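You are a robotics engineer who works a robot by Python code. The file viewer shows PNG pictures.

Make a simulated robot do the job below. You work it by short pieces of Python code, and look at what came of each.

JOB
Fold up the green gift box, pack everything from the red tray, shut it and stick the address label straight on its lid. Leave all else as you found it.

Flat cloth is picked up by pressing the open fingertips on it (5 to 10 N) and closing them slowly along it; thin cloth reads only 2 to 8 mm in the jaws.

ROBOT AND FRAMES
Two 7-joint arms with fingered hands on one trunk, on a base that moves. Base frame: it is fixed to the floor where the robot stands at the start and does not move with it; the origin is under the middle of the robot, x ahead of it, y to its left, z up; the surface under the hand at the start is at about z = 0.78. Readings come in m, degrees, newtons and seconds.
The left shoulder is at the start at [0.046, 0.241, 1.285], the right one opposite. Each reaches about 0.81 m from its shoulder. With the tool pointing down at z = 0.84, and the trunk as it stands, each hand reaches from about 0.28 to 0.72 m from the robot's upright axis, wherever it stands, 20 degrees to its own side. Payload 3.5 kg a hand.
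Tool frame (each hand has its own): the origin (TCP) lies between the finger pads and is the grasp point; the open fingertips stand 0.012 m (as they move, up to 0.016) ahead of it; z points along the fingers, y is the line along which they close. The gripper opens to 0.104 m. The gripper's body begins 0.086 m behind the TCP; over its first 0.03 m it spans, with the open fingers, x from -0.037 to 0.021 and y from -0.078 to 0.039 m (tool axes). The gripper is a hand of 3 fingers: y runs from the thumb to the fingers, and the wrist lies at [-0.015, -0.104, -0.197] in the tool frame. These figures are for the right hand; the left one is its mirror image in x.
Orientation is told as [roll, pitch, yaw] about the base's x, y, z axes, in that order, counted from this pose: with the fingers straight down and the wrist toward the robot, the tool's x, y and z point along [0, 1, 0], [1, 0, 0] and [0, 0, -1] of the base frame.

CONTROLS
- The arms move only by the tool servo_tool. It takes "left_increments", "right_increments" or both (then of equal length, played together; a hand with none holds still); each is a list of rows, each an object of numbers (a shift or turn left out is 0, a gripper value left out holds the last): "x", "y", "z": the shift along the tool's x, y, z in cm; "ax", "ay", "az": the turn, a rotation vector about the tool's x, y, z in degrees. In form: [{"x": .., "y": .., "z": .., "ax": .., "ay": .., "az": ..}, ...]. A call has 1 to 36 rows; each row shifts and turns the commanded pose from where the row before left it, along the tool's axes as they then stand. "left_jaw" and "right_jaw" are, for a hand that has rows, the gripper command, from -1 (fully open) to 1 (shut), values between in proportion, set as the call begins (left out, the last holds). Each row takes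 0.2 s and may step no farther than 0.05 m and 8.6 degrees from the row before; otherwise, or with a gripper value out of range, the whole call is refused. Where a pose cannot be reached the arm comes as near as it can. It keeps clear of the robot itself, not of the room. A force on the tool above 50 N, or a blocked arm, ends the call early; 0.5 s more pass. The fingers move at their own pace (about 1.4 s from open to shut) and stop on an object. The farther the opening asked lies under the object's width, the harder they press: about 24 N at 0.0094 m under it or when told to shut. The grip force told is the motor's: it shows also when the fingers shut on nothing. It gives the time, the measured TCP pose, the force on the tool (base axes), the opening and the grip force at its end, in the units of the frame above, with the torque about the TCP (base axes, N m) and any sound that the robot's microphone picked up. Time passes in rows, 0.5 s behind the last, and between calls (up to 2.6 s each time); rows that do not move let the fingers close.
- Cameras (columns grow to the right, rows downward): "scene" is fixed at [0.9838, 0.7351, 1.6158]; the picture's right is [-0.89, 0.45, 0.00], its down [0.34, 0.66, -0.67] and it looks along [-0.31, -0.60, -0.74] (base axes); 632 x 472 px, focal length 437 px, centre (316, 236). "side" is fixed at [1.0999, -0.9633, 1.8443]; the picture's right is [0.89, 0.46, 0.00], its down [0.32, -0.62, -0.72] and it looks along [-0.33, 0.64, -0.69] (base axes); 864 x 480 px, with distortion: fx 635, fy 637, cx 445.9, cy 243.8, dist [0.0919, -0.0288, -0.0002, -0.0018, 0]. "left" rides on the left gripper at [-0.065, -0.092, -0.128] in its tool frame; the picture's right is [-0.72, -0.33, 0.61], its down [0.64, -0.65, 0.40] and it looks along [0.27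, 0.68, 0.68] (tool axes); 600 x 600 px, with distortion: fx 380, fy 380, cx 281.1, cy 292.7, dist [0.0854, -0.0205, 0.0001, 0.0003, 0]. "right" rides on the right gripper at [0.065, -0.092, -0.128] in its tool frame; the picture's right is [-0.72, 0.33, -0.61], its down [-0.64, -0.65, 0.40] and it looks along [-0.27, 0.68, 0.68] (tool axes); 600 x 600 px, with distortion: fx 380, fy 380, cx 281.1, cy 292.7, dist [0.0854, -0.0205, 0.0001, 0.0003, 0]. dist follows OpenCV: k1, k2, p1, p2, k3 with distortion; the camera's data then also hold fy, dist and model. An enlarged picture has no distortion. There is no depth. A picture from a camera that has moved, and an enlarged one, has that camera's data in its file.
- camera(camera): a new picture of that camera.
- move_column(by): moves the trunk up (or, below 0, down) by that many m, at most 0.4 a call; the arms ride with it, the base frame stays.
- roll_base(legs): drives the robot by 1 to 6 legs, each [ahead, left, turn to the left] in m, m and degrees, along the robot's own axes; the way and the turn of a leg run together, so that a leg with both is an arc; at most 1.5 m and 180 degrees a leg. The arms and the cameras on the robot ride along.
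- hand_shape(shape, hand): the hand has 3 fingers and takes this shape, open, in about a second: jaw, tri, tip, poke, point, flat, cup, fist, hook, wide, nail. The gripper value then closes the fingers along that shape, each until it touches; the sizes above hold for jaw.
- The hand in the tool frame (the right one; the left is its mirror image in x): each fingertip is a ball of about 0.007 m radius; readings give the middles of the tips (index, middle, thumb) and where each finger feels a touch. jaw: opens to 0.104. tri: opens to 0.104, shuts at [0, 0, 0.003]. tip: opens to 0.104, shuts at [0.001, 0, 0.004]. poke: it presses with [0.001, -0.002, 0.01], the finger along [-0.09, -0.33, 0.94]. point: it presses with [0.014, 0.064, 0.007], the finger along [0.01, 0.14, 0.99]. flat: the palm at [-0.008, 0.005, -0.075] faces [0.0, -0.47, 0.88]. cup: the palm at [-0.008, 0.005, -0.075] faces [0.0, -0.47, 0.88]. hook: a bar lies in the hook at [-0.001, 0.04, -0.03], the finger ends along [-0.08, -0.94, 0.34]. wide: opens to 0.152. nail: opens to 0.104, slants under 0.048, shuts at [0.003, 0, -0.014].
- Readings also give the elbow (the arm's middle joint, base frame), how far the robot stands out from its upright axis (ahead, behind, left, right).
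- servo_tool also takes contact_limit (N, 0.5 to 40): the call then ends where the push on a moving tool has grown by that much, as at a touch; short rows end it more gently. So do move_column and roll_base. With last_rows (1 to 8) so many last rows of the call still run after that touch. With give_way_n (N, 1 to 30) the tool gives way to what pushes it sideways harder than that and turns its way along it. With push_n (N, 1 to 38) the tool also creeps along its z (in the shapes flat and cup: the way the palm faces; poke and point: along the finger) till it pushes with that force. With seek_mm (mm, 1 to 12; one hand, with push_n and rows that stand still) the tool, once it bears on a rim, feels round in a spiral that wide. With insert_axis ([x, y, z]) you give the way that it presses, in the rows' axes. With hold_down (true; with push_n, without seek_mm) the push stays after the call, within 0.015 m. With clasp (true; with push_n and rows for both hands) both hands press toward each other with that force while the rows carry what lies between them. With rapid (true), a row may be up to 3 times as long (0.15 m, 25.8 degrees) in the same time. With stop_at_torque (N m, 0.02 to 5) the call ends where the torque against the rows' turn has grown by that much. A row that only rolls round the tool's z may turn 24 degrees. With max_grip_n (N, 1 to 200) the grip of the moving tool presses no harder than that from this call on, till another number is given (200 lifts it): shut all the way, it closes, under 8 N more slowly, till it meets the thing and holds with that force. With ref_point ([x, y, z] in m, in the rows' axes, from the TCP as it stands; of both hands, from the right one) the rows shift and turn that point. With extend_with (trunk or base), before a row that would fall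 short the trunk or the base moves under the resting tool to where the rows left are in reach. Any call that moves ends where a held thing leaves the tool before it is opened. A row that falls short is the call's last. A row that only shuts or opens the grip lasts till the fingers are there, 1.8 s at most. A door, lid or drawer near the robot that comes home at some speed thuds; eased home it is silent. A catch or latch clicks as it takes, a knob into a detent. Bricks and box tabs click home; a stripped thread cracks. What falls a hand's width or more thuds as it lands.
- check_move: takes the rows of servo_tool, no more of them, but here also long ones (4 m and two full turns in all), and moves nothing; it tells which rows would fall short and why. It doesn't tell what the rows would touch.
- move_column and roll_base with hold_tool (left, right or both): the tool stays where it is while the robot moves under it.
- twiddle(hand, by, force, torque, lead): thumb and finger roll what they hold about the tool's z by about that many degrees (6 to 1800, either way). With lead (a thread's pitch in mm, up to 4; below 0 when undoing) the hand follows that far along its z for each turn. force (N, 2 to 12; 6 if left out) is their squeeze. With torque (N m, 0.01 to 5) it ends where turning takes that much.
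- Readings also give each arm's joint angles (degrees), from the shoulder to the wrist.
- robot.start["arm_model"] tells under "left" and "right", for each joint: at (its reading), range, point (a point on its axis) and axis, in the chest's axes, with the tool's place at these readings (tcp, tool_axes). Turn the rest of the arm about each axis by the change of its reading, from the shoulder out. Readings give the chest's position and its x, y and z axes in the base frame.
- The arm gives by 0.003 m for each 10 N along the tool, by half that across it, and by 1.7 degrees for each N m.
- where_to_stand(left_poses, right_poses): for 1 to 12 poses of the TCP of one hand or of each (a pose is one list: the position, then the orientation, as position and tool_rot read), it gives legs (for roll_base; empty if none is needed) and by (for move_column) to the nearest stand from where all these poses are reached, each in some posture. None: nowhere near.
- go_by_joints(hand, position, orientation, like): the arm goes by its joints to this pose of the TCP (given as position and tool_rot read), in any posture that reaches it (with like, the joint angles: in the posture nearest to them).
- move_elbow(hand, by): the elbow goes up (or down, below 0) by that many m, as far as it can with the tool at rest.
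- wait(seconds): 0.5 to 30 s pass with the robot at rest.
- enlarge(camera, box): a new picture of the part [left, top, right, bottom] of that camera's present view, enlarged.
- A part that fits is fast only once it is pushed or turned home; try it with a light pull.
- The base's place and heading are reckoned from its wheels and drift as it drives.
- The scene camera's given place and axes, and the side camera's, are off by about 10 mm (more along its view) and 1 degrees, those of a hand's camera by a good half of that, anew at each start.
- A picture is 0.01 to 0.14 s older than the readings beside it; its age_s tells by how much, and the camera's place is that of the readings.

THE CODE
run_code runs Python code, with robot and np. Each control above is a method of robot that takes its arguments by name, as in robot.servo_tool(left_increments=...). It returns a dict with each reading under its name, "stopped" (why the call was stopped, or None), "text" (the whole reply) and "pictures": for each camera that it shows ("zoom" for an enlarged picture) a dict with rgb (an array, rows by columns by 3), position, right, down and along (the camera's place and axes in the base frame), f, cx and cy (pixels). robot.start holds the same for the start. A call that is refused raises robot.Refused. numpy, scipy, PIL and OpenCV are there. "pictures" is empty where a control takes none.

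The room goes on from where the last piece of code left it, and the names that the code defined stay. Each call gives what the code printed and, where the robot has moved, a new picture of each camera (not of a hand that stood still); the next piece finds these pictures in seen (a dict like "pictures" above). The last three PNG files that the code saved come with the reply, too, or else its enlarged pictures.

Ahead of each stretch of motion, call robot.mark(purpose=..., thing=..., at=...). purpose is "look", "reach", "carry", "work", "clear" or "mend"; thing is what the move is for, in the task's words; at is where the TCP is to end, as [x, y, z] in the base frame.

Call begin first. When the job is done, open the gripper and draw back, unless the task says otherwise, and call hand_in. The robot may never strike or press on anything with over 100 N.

Request:
begin()

```text
The code runs in /workdir/runs/start0.
t: 0.0
left_position: [0.3887, 0.2013, 1.068]
left_tool_rot: [0.0, 0.0, 0.0]
left_contact_force: [-0.4, -0.1, -0.5]
left_wrist_torque: [0.02, -0.02, -0.01]
left_grip_width: 0.1037
left_gripper_force: 0.1
left_shape: jaw
left_fingertips: [[-0.0059, 0.0581, 0.003], [0.0103, 0.0591, 0.0047], [0.0003, -0.0592, 0.0023]]
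left_joint angles: [34.3, 35.4, -26.7, 142.7, 30.6, -115.0, 48.9]
left_elbow: [0.1948, 0.404, 1.0796]
right_position: [0.4126, -0.1888, 1.0409]
right_tool_rot: [-0.1, 0.0, 0.0]
right_contact_force: [0.5, -0.2, 0.5]
right_wrist_torque: [-0.02, -0.04, 0.01]
right_grip_width: 0.1036
right_gripper_force: 0.0
right_shape: jaw
right_fingertips: [[0.007, 0.0579, 0.0026], [-0.0107, 0.0589, 0.0038], [-0.0003, -0.0588, 0.0016]]
right_joint angles: [19.6, -7.8, -4.8, 136.6, -9.9, -115.2, -2.6]
right_elbow: [0.152, -0.1966, 1.0046]
trunk travel left (down, up): [-0.381, 0.373]
robot x, y, heading: [0.0006, 0.0013, -0.1]
stands out: [0.488, 0.24, 0.478, 0.3]
chest position: [0.0255, -0.0001, 1.2875]
chest axes: [[0.9974, 0.0, -0.0719], [0.0, 1.0, 0.0], [0.0719, 0.0, 0.9974]]
at 0 s; pictures: scene, right, left, side
```

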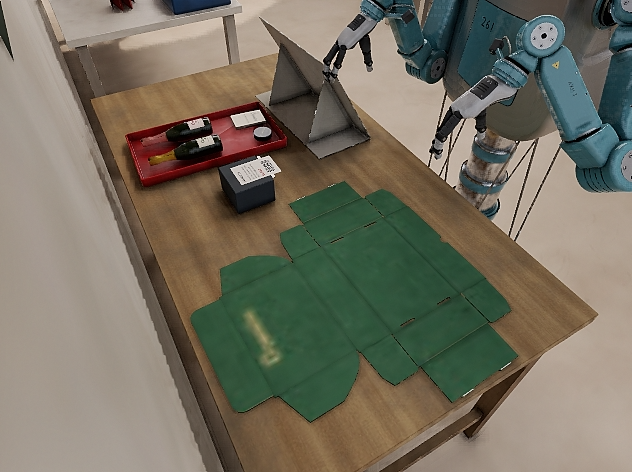

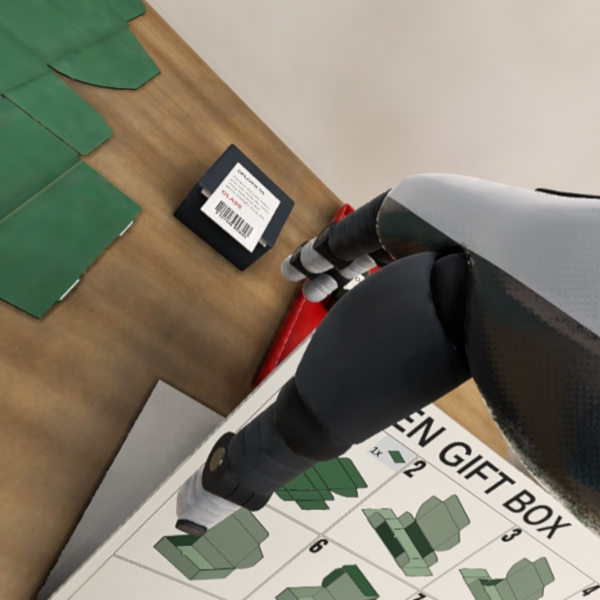

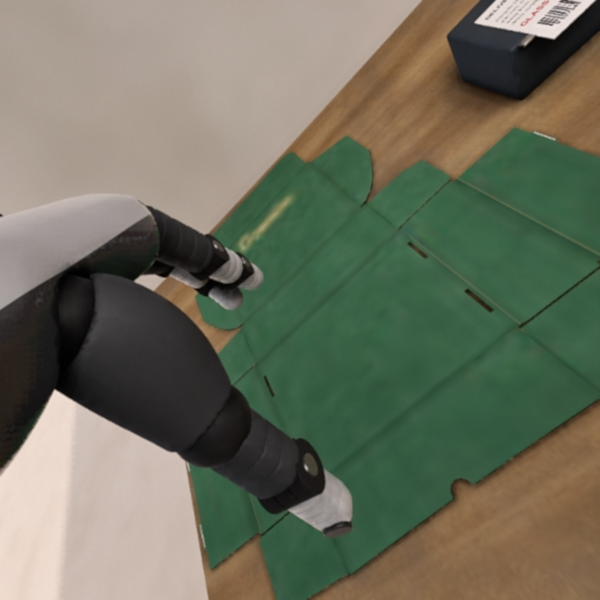

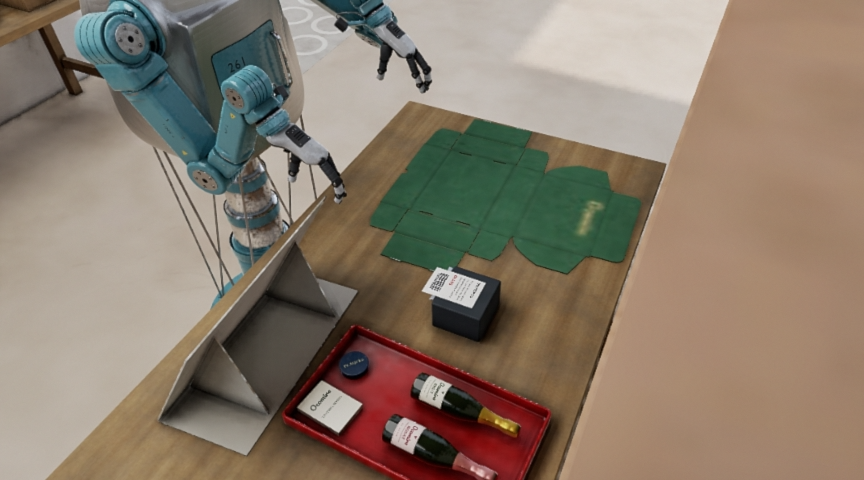

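```python
import numpy as np, cv2
from PIL import Image
print(robot.start.keys())
for k,v in robot.start['pictures'].items():
    print(k, {a:(b if a!='rgb' else b.shape) for a,b in v.items()})
print(robot.start['arm_model'])
r=robot.enlarge(camera='right', box=[100,380,600,600])
Image.fromarray(r['pictures']['zoom']['rgb']).save('a.png')
print({a:(b if a!='rgb' else b.shape) for a,b in r['pictures']['zoom'].items()})
r=robot.enlarge(camera='scene', box=[170,160,540,440])
Image.fromarray(r['pictures']['zoom']['rgb']).save('b.png')
r=robot.enlarge(camera='side', box=[350,100,670,300])
Image.fromarray(r['pictures']['zoom']['rgb']).save('c.png')
```

```text
dict_keys(['stopped', 'text', 't', 'left_position', 'left_tool_rot', 'left_contact_force', 'left_wrist_torque', 'left_grip_width', 'left_gripper_force', 'left_shape', 'left_fingertips', 'left_joint angles', 'left_elbow', 'right_position', 'right_tool_rot', 'right_contact_force', 'right_wrist_torque', 'right_grip_width', 'right_gripper_force', 'right_shape', 'right_fingertips', 'right_joint angles', 'right_elbow', 'trunk travel left (down, up)', 'robot x, y, heading', 'stands out', 'chest position', 'chest axes', 'pictures', 'arm_model'])
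scene {'position': array([0.9838, 0.7351, 1.6158]), 'right': array([-0.8907,  0.4545,  0.    ]), 'down': array([ 0.3363,  0.6591, -0.6726]), 'along': array([-0.3057, -0.5991, -0.74  ]), 'f': 437.2, 'cx': 316.0, 'cy': 236.0, 'age_s': 0.048, 'rgb': (472, 632, 3)}
right {'position': array([ 0.3191, -0.124 ,  1.1701]), 'right': array([ 0.3273, -0.7199,  0.6121]), 'down': array([-0.6526, -0.6406, -0.4046]), 'along': array([ 0.6834, -0.2671, -0.6795]), 'f': 380.0, 'cx': 281.1, 'cy': 292.7, 'fy': 380.0, 'dist': array([ 0.0854, -0.0205,  0.0001,  0.0003,  0.    ]), 'model': 'radial', 'age_s': 0.022, 'rgb': (600, 600, 3)}
left {'position': array([0.2959, 0.1359, 1.1967]), 'right': array([-0.3254, -0.7196, -0.6134]), 'down': array([-0.653 ,  0.6402, -0.4047]), 'along': array([ 0.6839,  0.269 , -0.6782]), 'f': 380.0, 'cx': 281.1, 'cy': 292.7, 'fy': 380.0, 'dist': array([ 0.0854, -0.0205,  0.0001,  0.0003,  0.    ]), 'model': 'radial', 'age_s': 0.025, 'rgb': (600, 600, 3)}
side {'position': array([ 1.0999, -0.9633,  1.8443]), 'right': array([0.8901, 0.4557, 0.    ]), 'down': array([ 0.316 , -0.6172, -0.7206]), 'along': array([-0.3284,  0.6414, -0.6933]), 'f': 635.0, 'cx': 445.9, 'cy': 243.8, 'fy': 637.0, 'dist': array([ 0.0919, -0.0288, -0.0002, -0.0018,  0.    ]), 'model': 'radial', 'age_s': 0.041, 'rgb': (480, 864, 3)}
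{'left': {'at': [34.33, 35.45, -26.67, 142.7, 30.62, -115.01, 48.9], 'range': [[-66.0, 170.0], [-23.0, 147.0], [-147.0, 147.0], [2.0, 144.0], [-164.0, 164.0], [-115.0, 115.0], [-172.0, 172.0]], 'point': [[0.02, 0.1735, 0.0], [0.02, 0.2405, 0.0], [0.0615, 0.293, -0.0609], [0.184, 0.405, -0.1946], [0.2274, 0.3459, -0.1364], [0.2597, 0.2166, -0.002], [0.2959, 0.2166, -0.0434]], 'axis': [[0.0, -1.0, 0.0], [0.8258, 0.0, 0.564], [-0.4594, -0.5799, 0.6728], [-0.0783, -0.728, -0.6811], [-0.1707, 0.6829, -0.7103], [-0.5676, -0.6574, -0.4956], [-0.6577, 0.0, 0.7533]], 'slides': [False, False, False, False, False, False, False], 'tcp': [0.3781, 0.2015, -0.1912], 'tool_axes': [[-0.0001, 1.0, 0.0], [0.9974, 0.0001, 0.0719], [0.0719, 0.0, -0.9974]]}, 'right': {'at': [19.57, -7.77, -4.77, 136.56, -9.9, -115.16, -2.64], 'range': [[-66.0, 170.0], [-23.0, 147.0], [-147.0, 147.0], [2.0, 144.0], [-164.0, 164.0], [-115.0, 115.0], [-172.0, 172.0]], 'point': [[0.02, -0.1734, 0.0], [0.02, -0.2405, 0.0], [0.05, -0.2283, -0.0845], [0.147, -0.1973, -0.2717], [0.2088, -0.1966, -0.2014], [0.2849, -0.2045, -0.0282], [0.3211, -0.2045, -0.0697]], 'axis': [[0.0, -1.0, 0.0], [-0.9422, 0.0, -0.335], [0.332, 0.1352, -0.9335], [0.1235, -0.9874, -0.0991], [0.4019, -0.0415, 0.9147], [-0.0343, -0.999, -0.0303], [0.6573, 0.0003, -0.7536]], 'slides': [False, False, False, False, False, False, False], 'tcp': [0.4032, -0.1894, -0.2175], 'tool_axes': [[-0.0005, 1.0, 0.0], [0.9974, 0.0005, 0.0714], [0.0714, 0.0001, -0.9974]]}}
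{'position': array([ 0.3191, -0.124 ,  1.1701]), 'right': array([ 0.3273, -0.7199,  0.6121]), 'down': array([-0.6526, -0.6406, -0.4046]), 'along': array([ 0.6834, -0.2671, -0.6795]), 'f': 473.9, 'cx': 221.1, 'cy': 217.7, 'age_s': 0.022, 'rgb': (600, 600, 3)}
at 0 s; pictures: a.png, b.png, c.png
```

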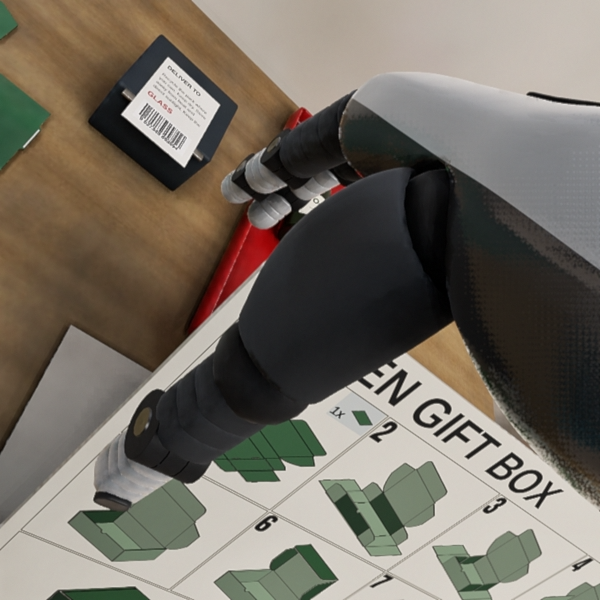

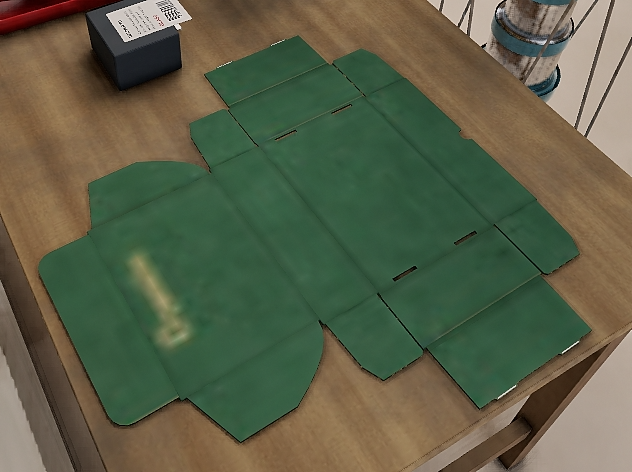

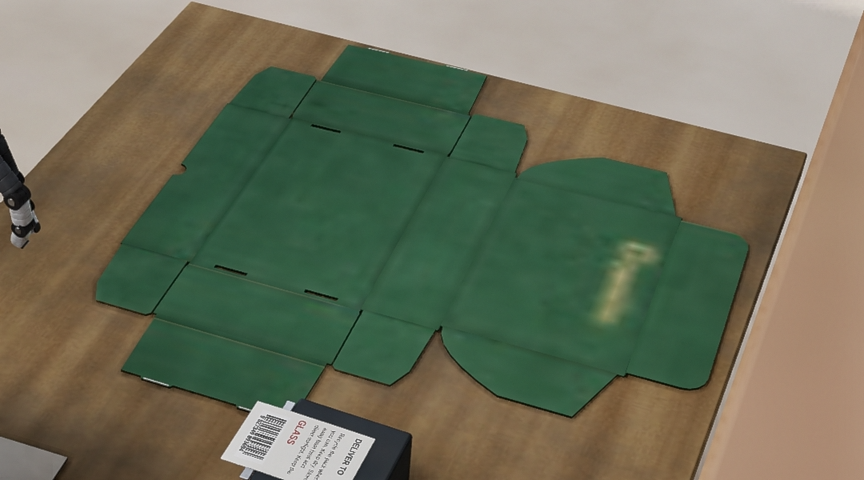

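```python
def proj(cam,P):
    P=np.asarray(P,float); d=P-cam['position']
    x=d@cam['right']; y=d@cam['down']; z=d@cam['along']
    x=x/z;y=y/z
    if 'dist' in cam and cam['dist'] is not None:
        k1,k2,p1,p2,k3=cam['dist']; r2=x*x+y*y
        f=1+k1*r2+k2*r2**2+k3*r2**3
        x,y=x*f+2*p1*x*y+p2*(r2+2*x*x), y*f+p1*(r2+2*y*y)+2*p2*x*y
    return np.stack([cam['f']*x+cam['cx'], cam.get('fy',cam['f'])*y+cam['cy']],-1)
def ray(cam,u,v):
    x=(u-cam['cx'])/cam['f']; y=(v-cam['cy'])/cam.get('fy',cam['f'])
    if 'dist' in cam and cam['dist'] is not None:
        x,y=cv2.undistortPoints(np.array([[[x,y]]],float),np.eye(3),np.array(cam['dist'],float))[0,0]
    d=x*cam['right']+y*cam['down']+cam['along']
    return d/np.linalg.norm(d)
def onz(cam,u,v,z=0.78):
    d=ray(cam,u,v); return cam['position']+d*(z-cam['position'][2])/d[2]
def ortho(cam,xr,yr,z=0.78,res=0.001):
    # image up = +x, left = +y
    xs=np.arange(xr[1],xr[0],-res); ys=np.arange(yr[1],yr[0],-res)
    X,Y=np.meshgrid(xs,ys,indexing='ij')
    P=np.stack([X,Y,np.full_like(X,z)],-1)
    uv=proj(cam,P).astype(np.float32)
    return cv2.remap(np.ascontiguousarray(cam['rgb']),uv[...,0],uv[...,1],cv2.INTER_CUBIC)
def grid(im,xr,yr,res=0.001,step=0.05):
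    im=im.copy()
    for x in np.arange(np.ceil(xr[0]/step)*step,xr[1],step):
        r=int(round((xr[1]-x)/res)); cv2.line(im,(0,r),(12,r),(255,255,0),1); cv2.putText(im,'%.2f'%x,(14,r+4),0,0.4,(255,255,0),1)
        for y in np.arange(np.ceil(yr[0]/step)*step,yr[1],step):
            c=int(round((yr[1]-y)/res)); cv2.drawMarker(im,(c,r),(255,255,0),cv2.MARKER_CROSS,5,1)
    for y in np.arange(np.ceil(yr[0]/step)*step,yr[1],step):
        c=int(round((yr[1]-y)/res)); cv2.putText(im,'%.2f'%y,(c-14,12),0,0.4,(255,255,0),1)
    return im
def save(im,n): Image.fromarray(np.ascontiguousarray(im)).save(n)
def zoom(c,box): return robot.enlarge(camera=c,box=[int(b) for b in box])['pictures']['zoom']
zs=zoom('scene',[170,160,540,440]); zd=zoom('side',[350,100,670,300])
xr=(0.25,0.98); yr=(-0.15,0.6)
save(grid(ortho(zs,xr,yr),xr,yr),'a.png'); save(grid(ortho(zd,xr,yr),xr,yr),'b.png')
save(grid(ortho(robot.start['pictures']['left'],xr,yr),xr,yr),'c.png')
```

```text
at 0 s; pictures: a.png, b.png, c.png
```

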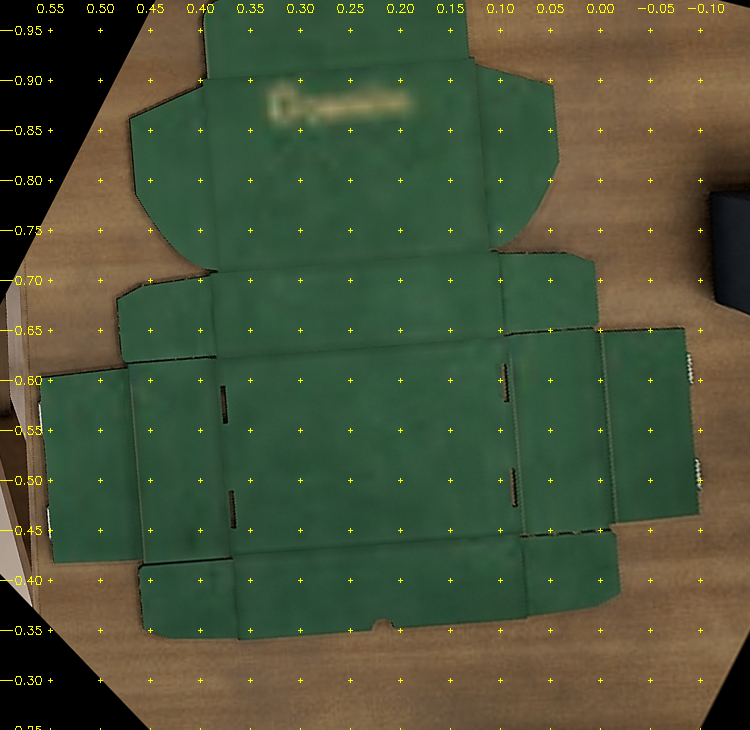

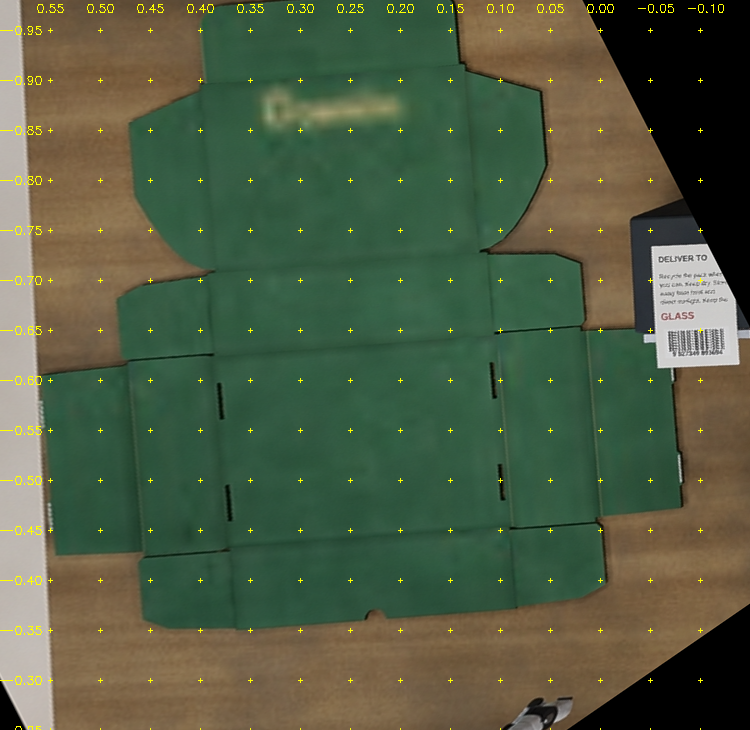

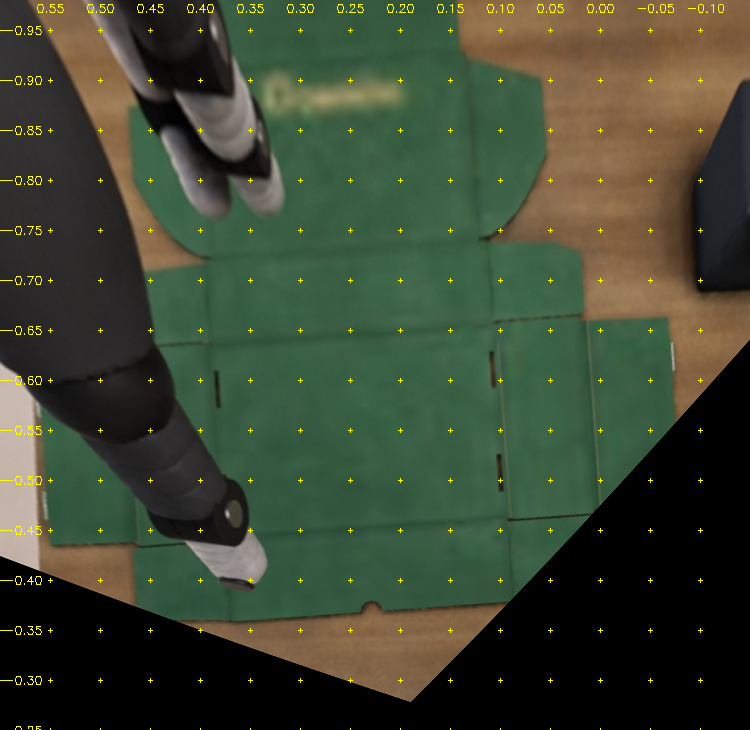

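```python
z1=zoom('right',[120,420,360,600]); save(z1['rgb'],'a.png')
z2=zoom('right',[340,400,600,600]); save(z2['rgb'],'b.png')
z3=zoom('side',[260,250,570,480]); save(z3['rgb'],'c.png')
```

```text
at 0 s; pictures: a.png, b.png, c.png
```

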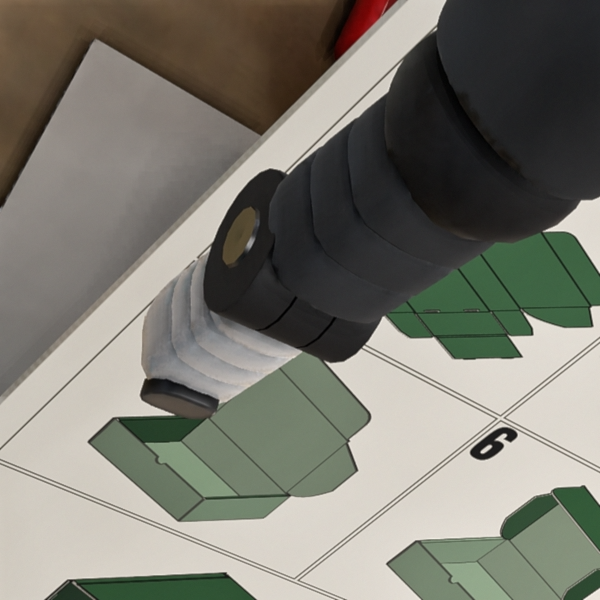

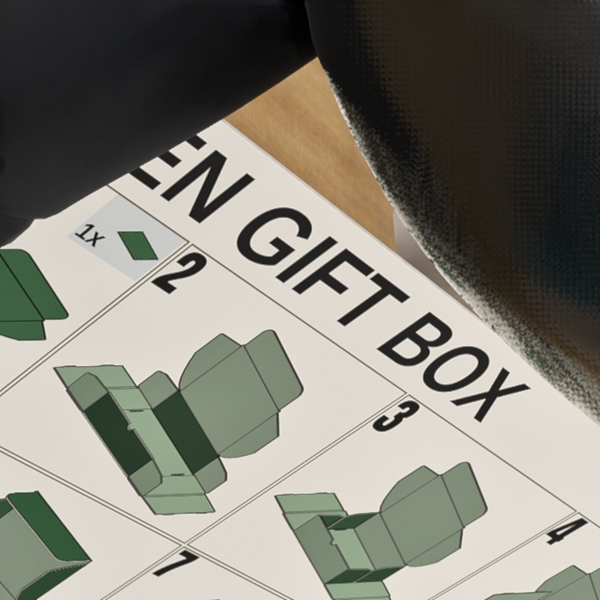

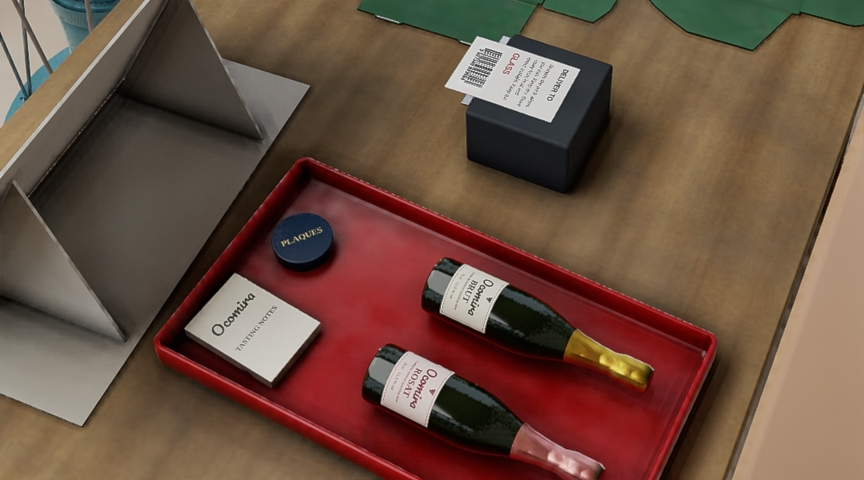

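```python
from scipy.spatial.transform import Rotation as Rot
R0=np.array([[0,1,0],[1,0,0],[0,0,-1]],float).T  # columns tool axes
def Rtool(rpy): return Rot.from_euler('xyz',rpy,degrees=True).as_matrix()@R0
def rpy_of(R): return Rot.from_matrix(R@R0.T).as_euler('xyz',degrees=True)
def tips(s,h):
    return np.array(s[h+'_position'])+np.array(s[h+'_fingertips'])@Rtool(s[h+'_tool_rot']).T
S=robot.start
ims=[]
for c in ['scene','side']:
    for h in ['left','right']:
        T=tips(S,h); uv=proj(S['pictures'][c],T); m=uv.mean(0)
        w=60 if c=='scene' else 75
        hh=w*S['pictures'][c]['rgb'].shape[0]/S['pictures'][c]['rgb'].shape[1]
        z=zoom(c,[m[0]-w,m[1]-hh-10,m[0]+w,m[1]+hh-10]); im=z['rgb'].copy()
        for p in proj(z,T): cv2.circle(im,(int(p[0]),int(p[1])),3,(255,0,0),1)
        print(c,h,proj(z,T).round(1),z['f'],z['cx'],z['cy'])
        globals()['zt_'+c+'_'+h]=z
        ims.append(im)
save(np.vstack(ims[:2]),'a.png'); save(np.vstack(ims[2:]),'b.png')
```

```text
scene left [[230.7 307.1]
 [253.5 334.4]
 [476.9 232.6]] 2302.7 -368.7 733.7
scene right [[261.4 315.4]
 [242.7 302. ]
 [455.4 254.3]] 2293.0 179.6 1101.3
side left [[506.7 327.9]
 [527.8 313.9]
 [267.4 253.1]] 3681.5 637.7 1212.6
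side right [[539.5 318.2]
 [513.3 351.2]
 [250.2 231.6]] 3689.8 1134.0 610.7
at 0 s; pictures: a.png, b.png
```

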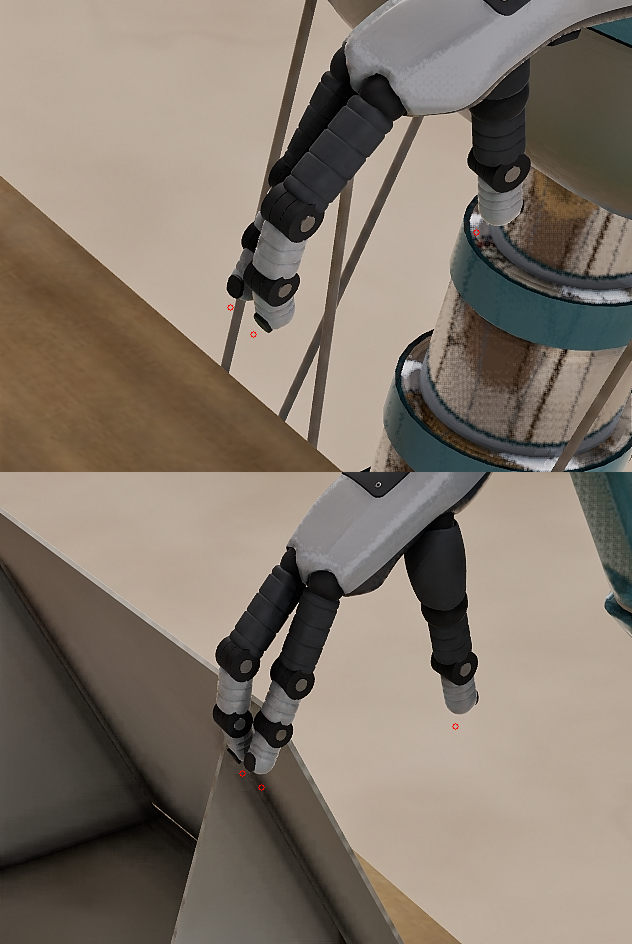

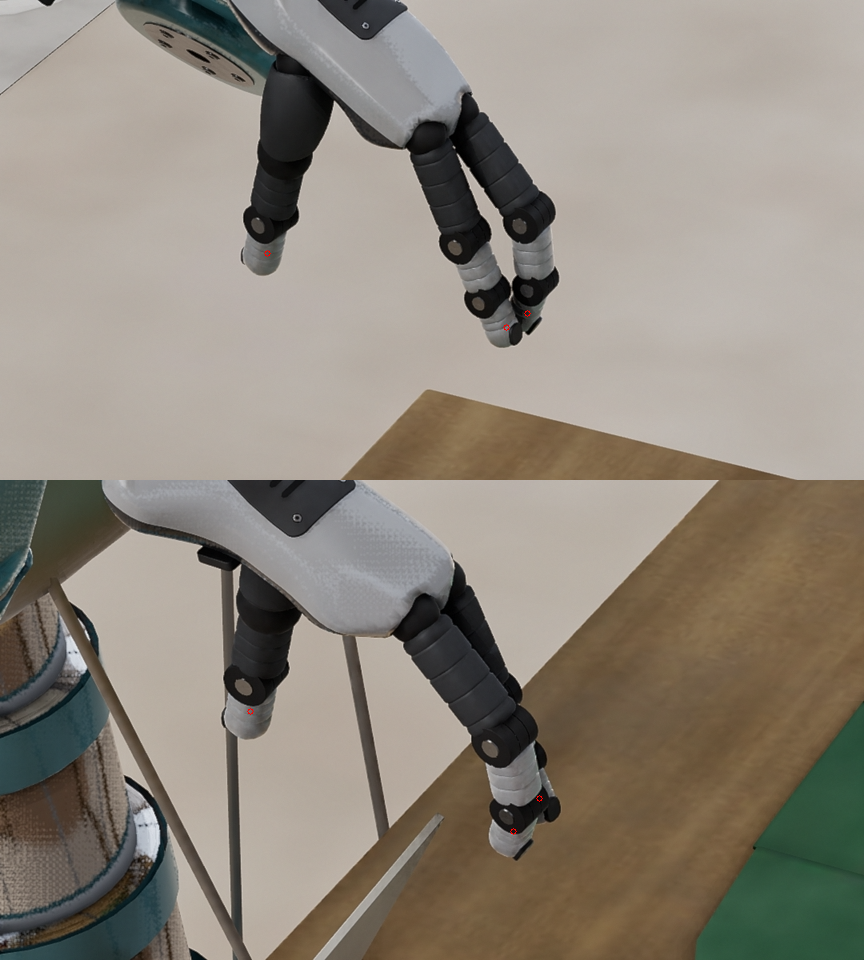

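```python
def mosaic(c,xr,yr,z=0.78,res=0.0005,nx=3,ny=3,cam0=None,fix=None):
    cam0=cam0 or robot.camera(camera=c)['pictures'][c]
    fix=fix or (lambda a:a)
    H,W=cam0['rgb'].shape[:2]
    out=ortho(fix(cam0),xr,yr,z,res)
    xs=np.arange(xr[1],xr[0],-res); ys=np.arange(yr[1],yr[0],-res)
    ri=np.linspace(0,len(xs),nx+1).astype(int); ci=np.linspace(0,len(ys),ny+1).astype(int)
    for i in range(nx):
        for j in range(ny):
            X,Y=np.meshgrid(xs[ri[i]:ri[i+1]],ys[ci[j]:ci[j+1]],indexing='ij')
            P=np.stack([X,Y,np.full_like(X,z)],-1)
            uv=proj(fix(cam0),P); lo=uv.reshape(-1,2).min(0)-6; hi=uv.reshape(-1,2).max(0)+6
            lo=np.maximum(lo,0); hi=np.minimum(hi,[W,H])
            if (hi-lo).min()<20: continue
            try: zz=zoom(c,[lo[0],lo[1],hi[0],hi[1]])
            except Exception as e: print(e); continue
            uv=proj(fix(zz),P).astype(np.float32)
            t=cv2.remap(np.ascontiguousarray(zz['rgb']),uv[...,0],uv[...,1],cv2.INTER_CUBIC)
            ok=(uv[...,0]>1)&(uv[...,0]<W-2)&(uv[...,1]>1)&(uv[...,1]<H-2)
            out[ri[i]:ri[i+1],ci[j]:ci[j+1]][ok]=t[ok]
    return out
xr=(0.30,1.04); yr=(-0.14,0.60); RES=0.0006
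M={c:mosaic(c,xr,yr,res=RES,nx=4,ny=4,cam0=S['pictures'][c]) for c in ['scene','side','left','right']}
save(M['scene'],'a.png'); save(M['side'],'b.png'); save(M['left'],'c.png')
```

```text
at 0 s; pictures: a.png, b.png, c.png
```

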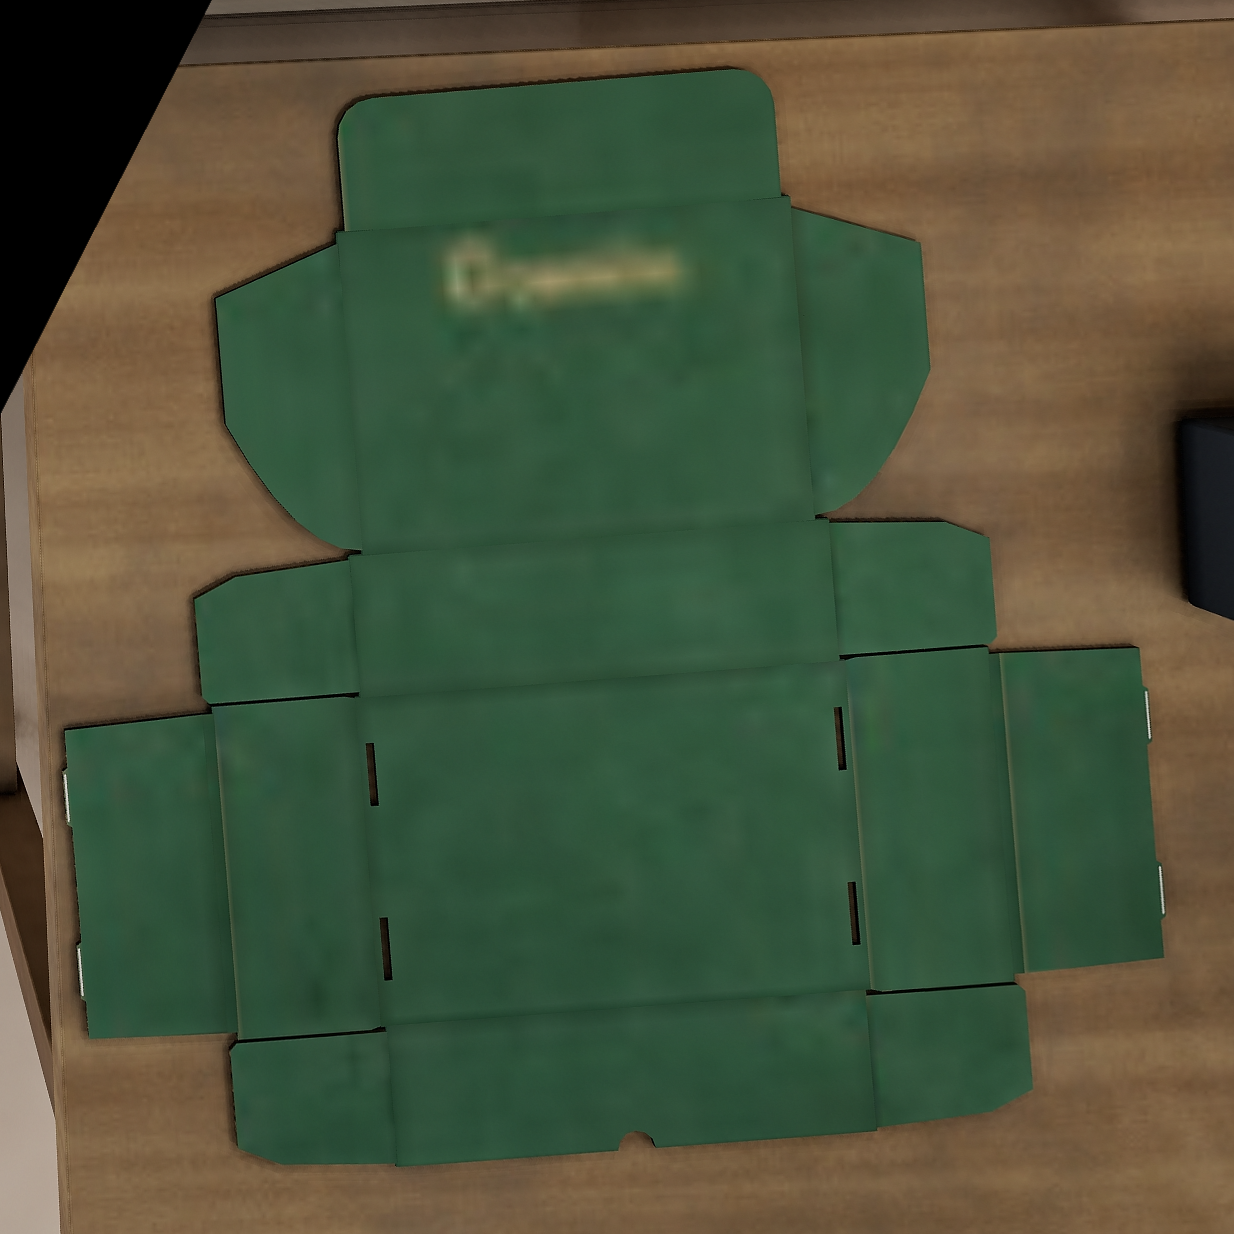

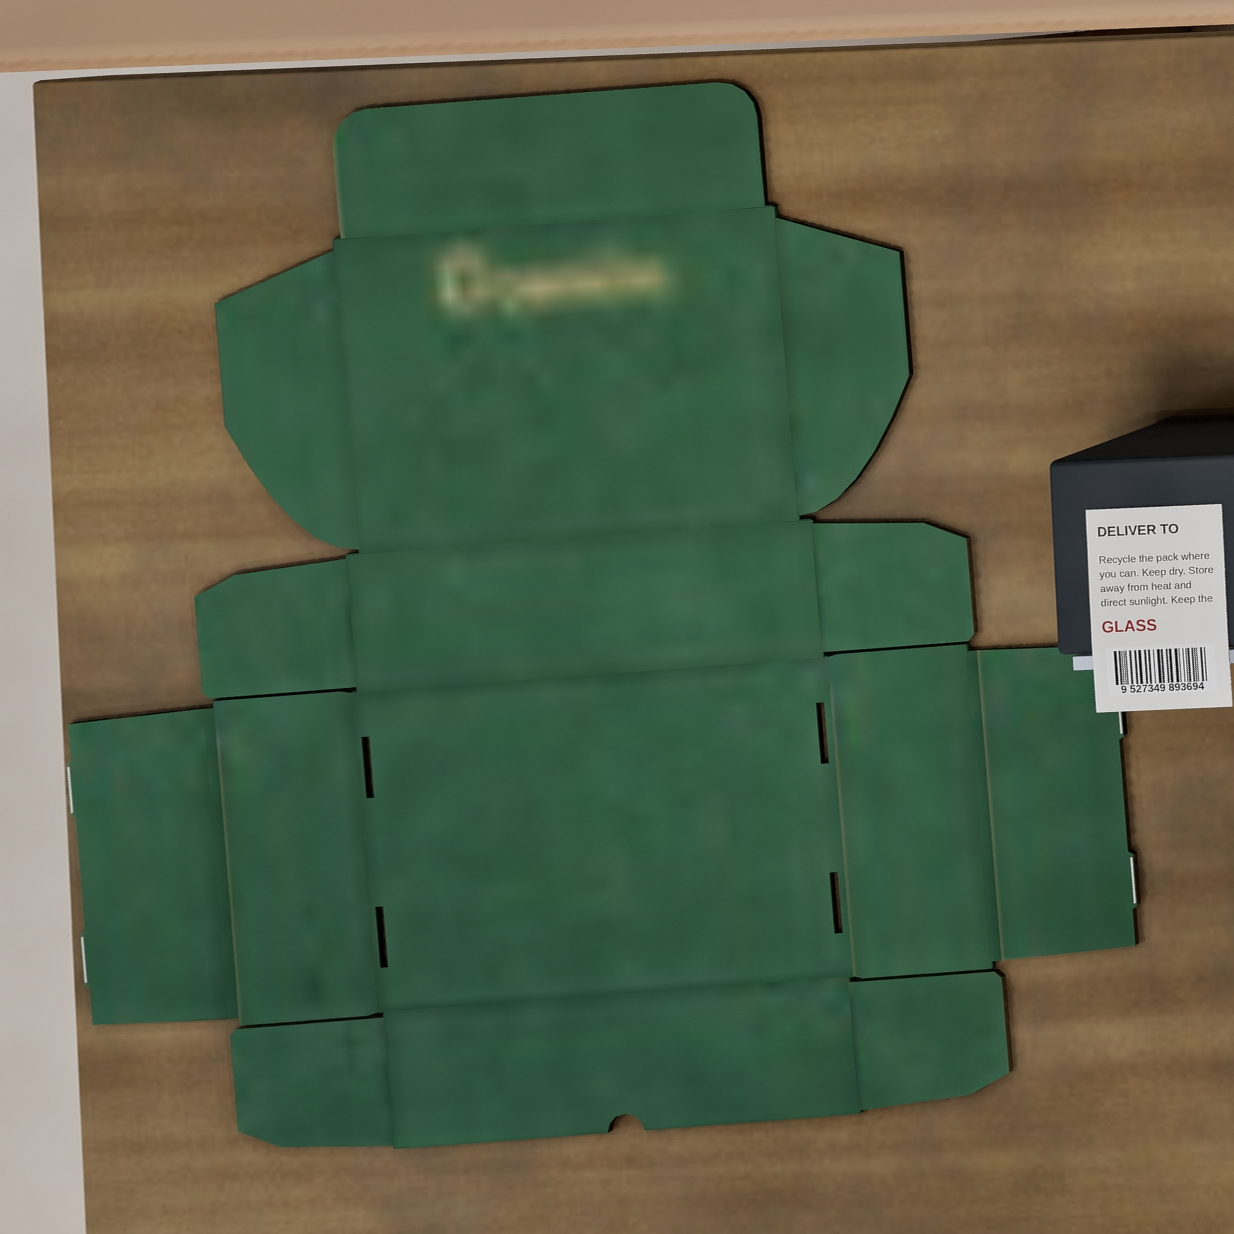

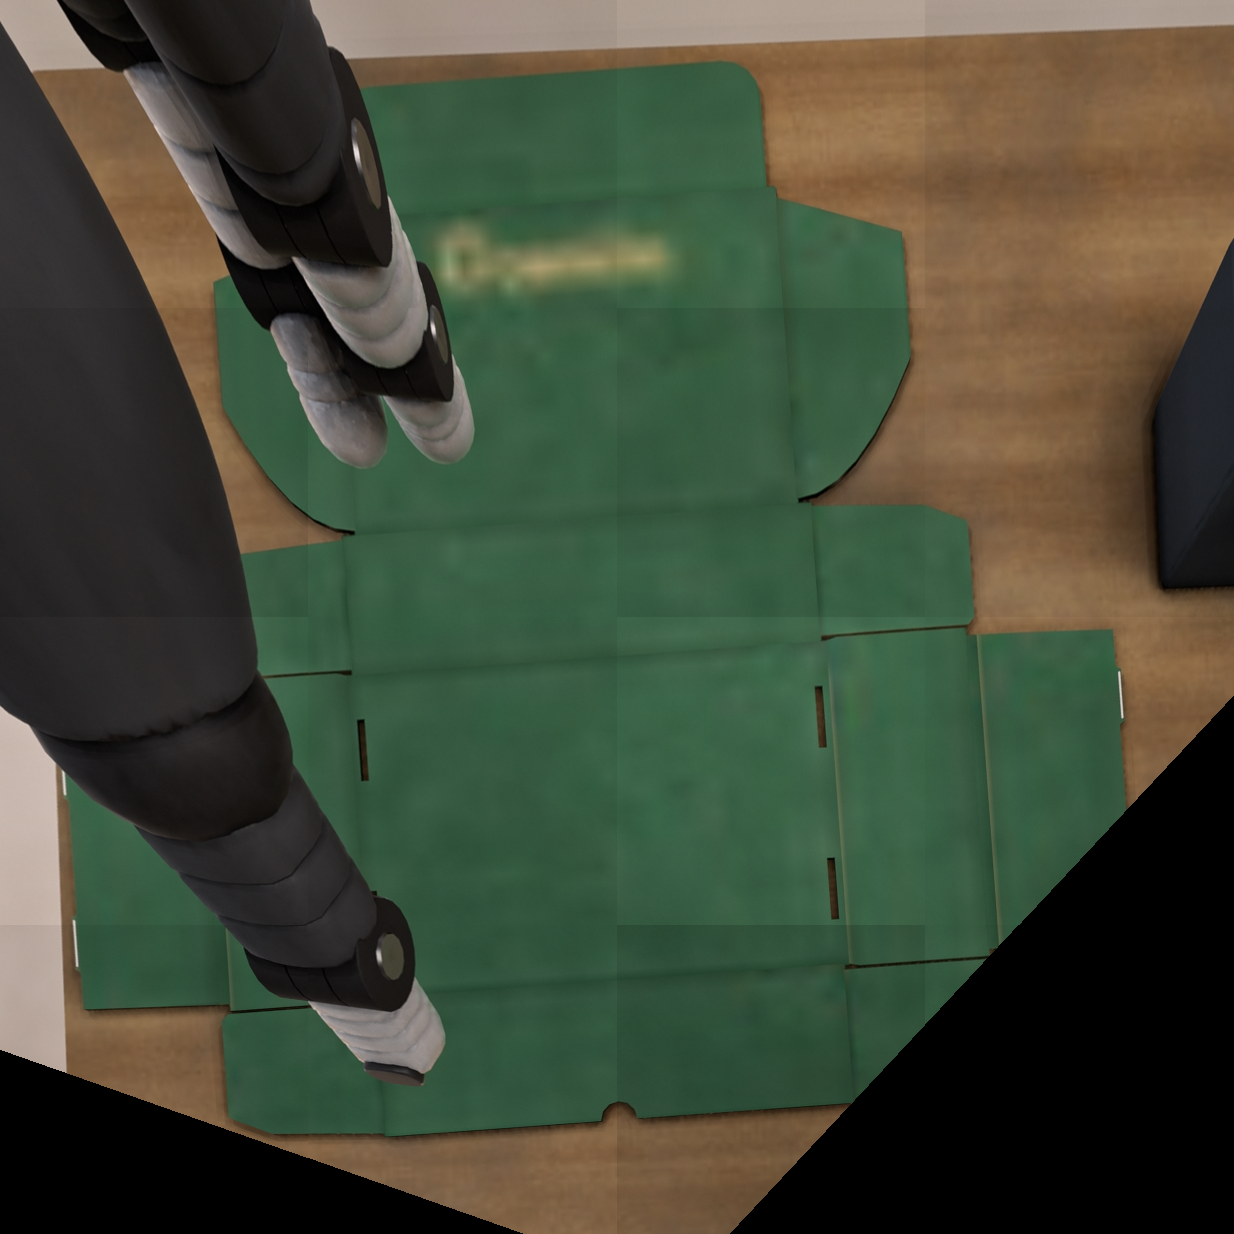

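```python
save(M['right'],'a.png')
zA=zoom('scene',[110,10,390,220]); save(zA['rgb'],'b.png')
zB=zoom('side',[140,180,520,480]); save(zB['rgb'],'c.png')
```

```text
at 0 s; pictures: a.png, b.png, c.png
```

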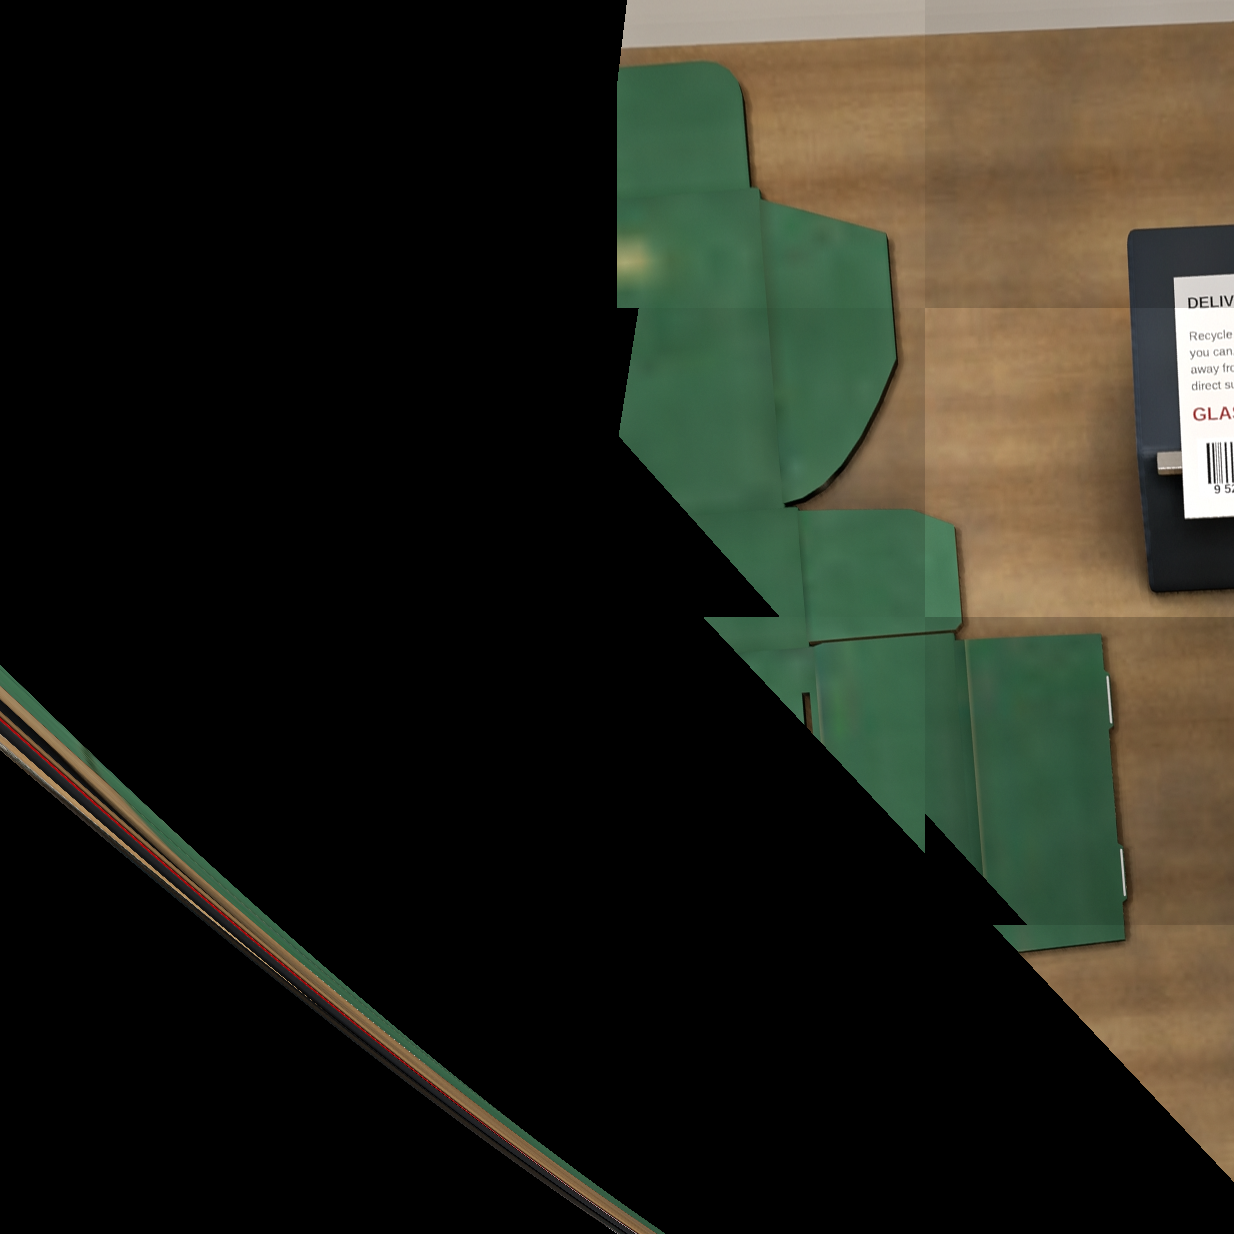

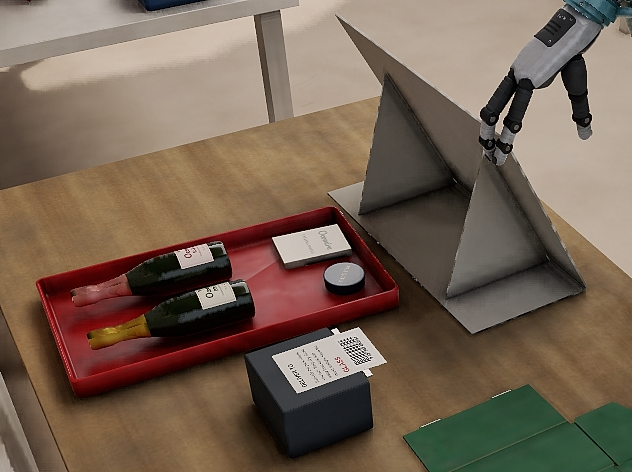

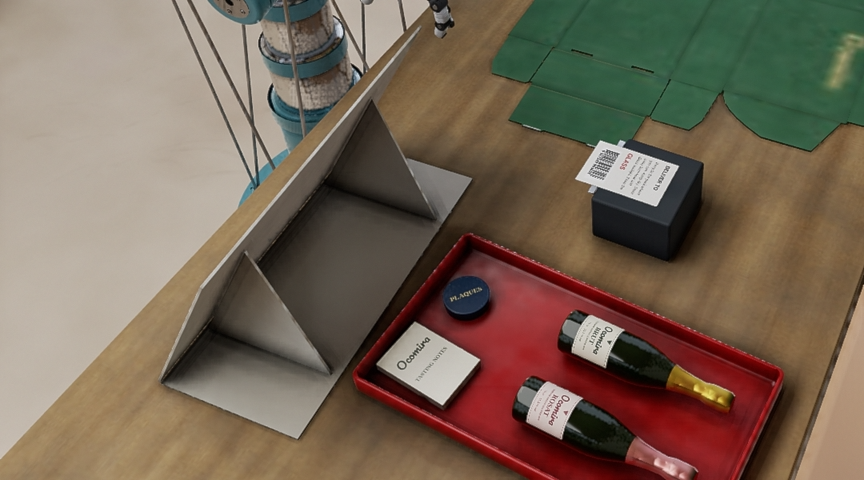

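```python
ims=[]
for h,boxes in [('left',[[190,230,290,330],[270,450,370,550]]),('right',[[260,220,360,320],[160,450,260,550]])]:
    T=tips(S,h); row=[]
    for i,b in enumerate(boxes):
        z=zoom(h,b); im=z['rgb'].copy(); globals()['zh_%s%d'%(h,i)]=z
        for p in proj(z,T): 
            cv2.circle(im,(int(p[0]),int(p[1])),3,(255,0,0),1)
        for p,t in zip(proj(z,T),T):
            cv2.circle(im,(int(p[0]),int(p[1])),int(0.007*z['f']/((t-z['position'])@z['along'])),(255,0,0),1)
        print(h,proj(z,T).round(1)); row.append(im)
    ims.append(np.hstack(row))
save(ims[0],'a.png'); save(ims[1],'b.png')
zL=zoom('right',[165,135,305,275]); save(zL['rgb'],'c.png')
```

```text
left [[ 423.7  297.6]
 [ 310.8  410.6]
 [ 936.5 1666.6]]
left [[  -56.7 -1011.2]
 [ -171.3  -896.5]
 [  463.7   378.2]]
right [[ 242.   343.1]
 [ 370.2  464.6]
 [-256.8 1701.3]]
right [[  841.5 -1025.2]
 [  971.8  -901.8]
 [  334.8   354.3]]
at 0 s; pictures: a.png, b.png, c.png
```

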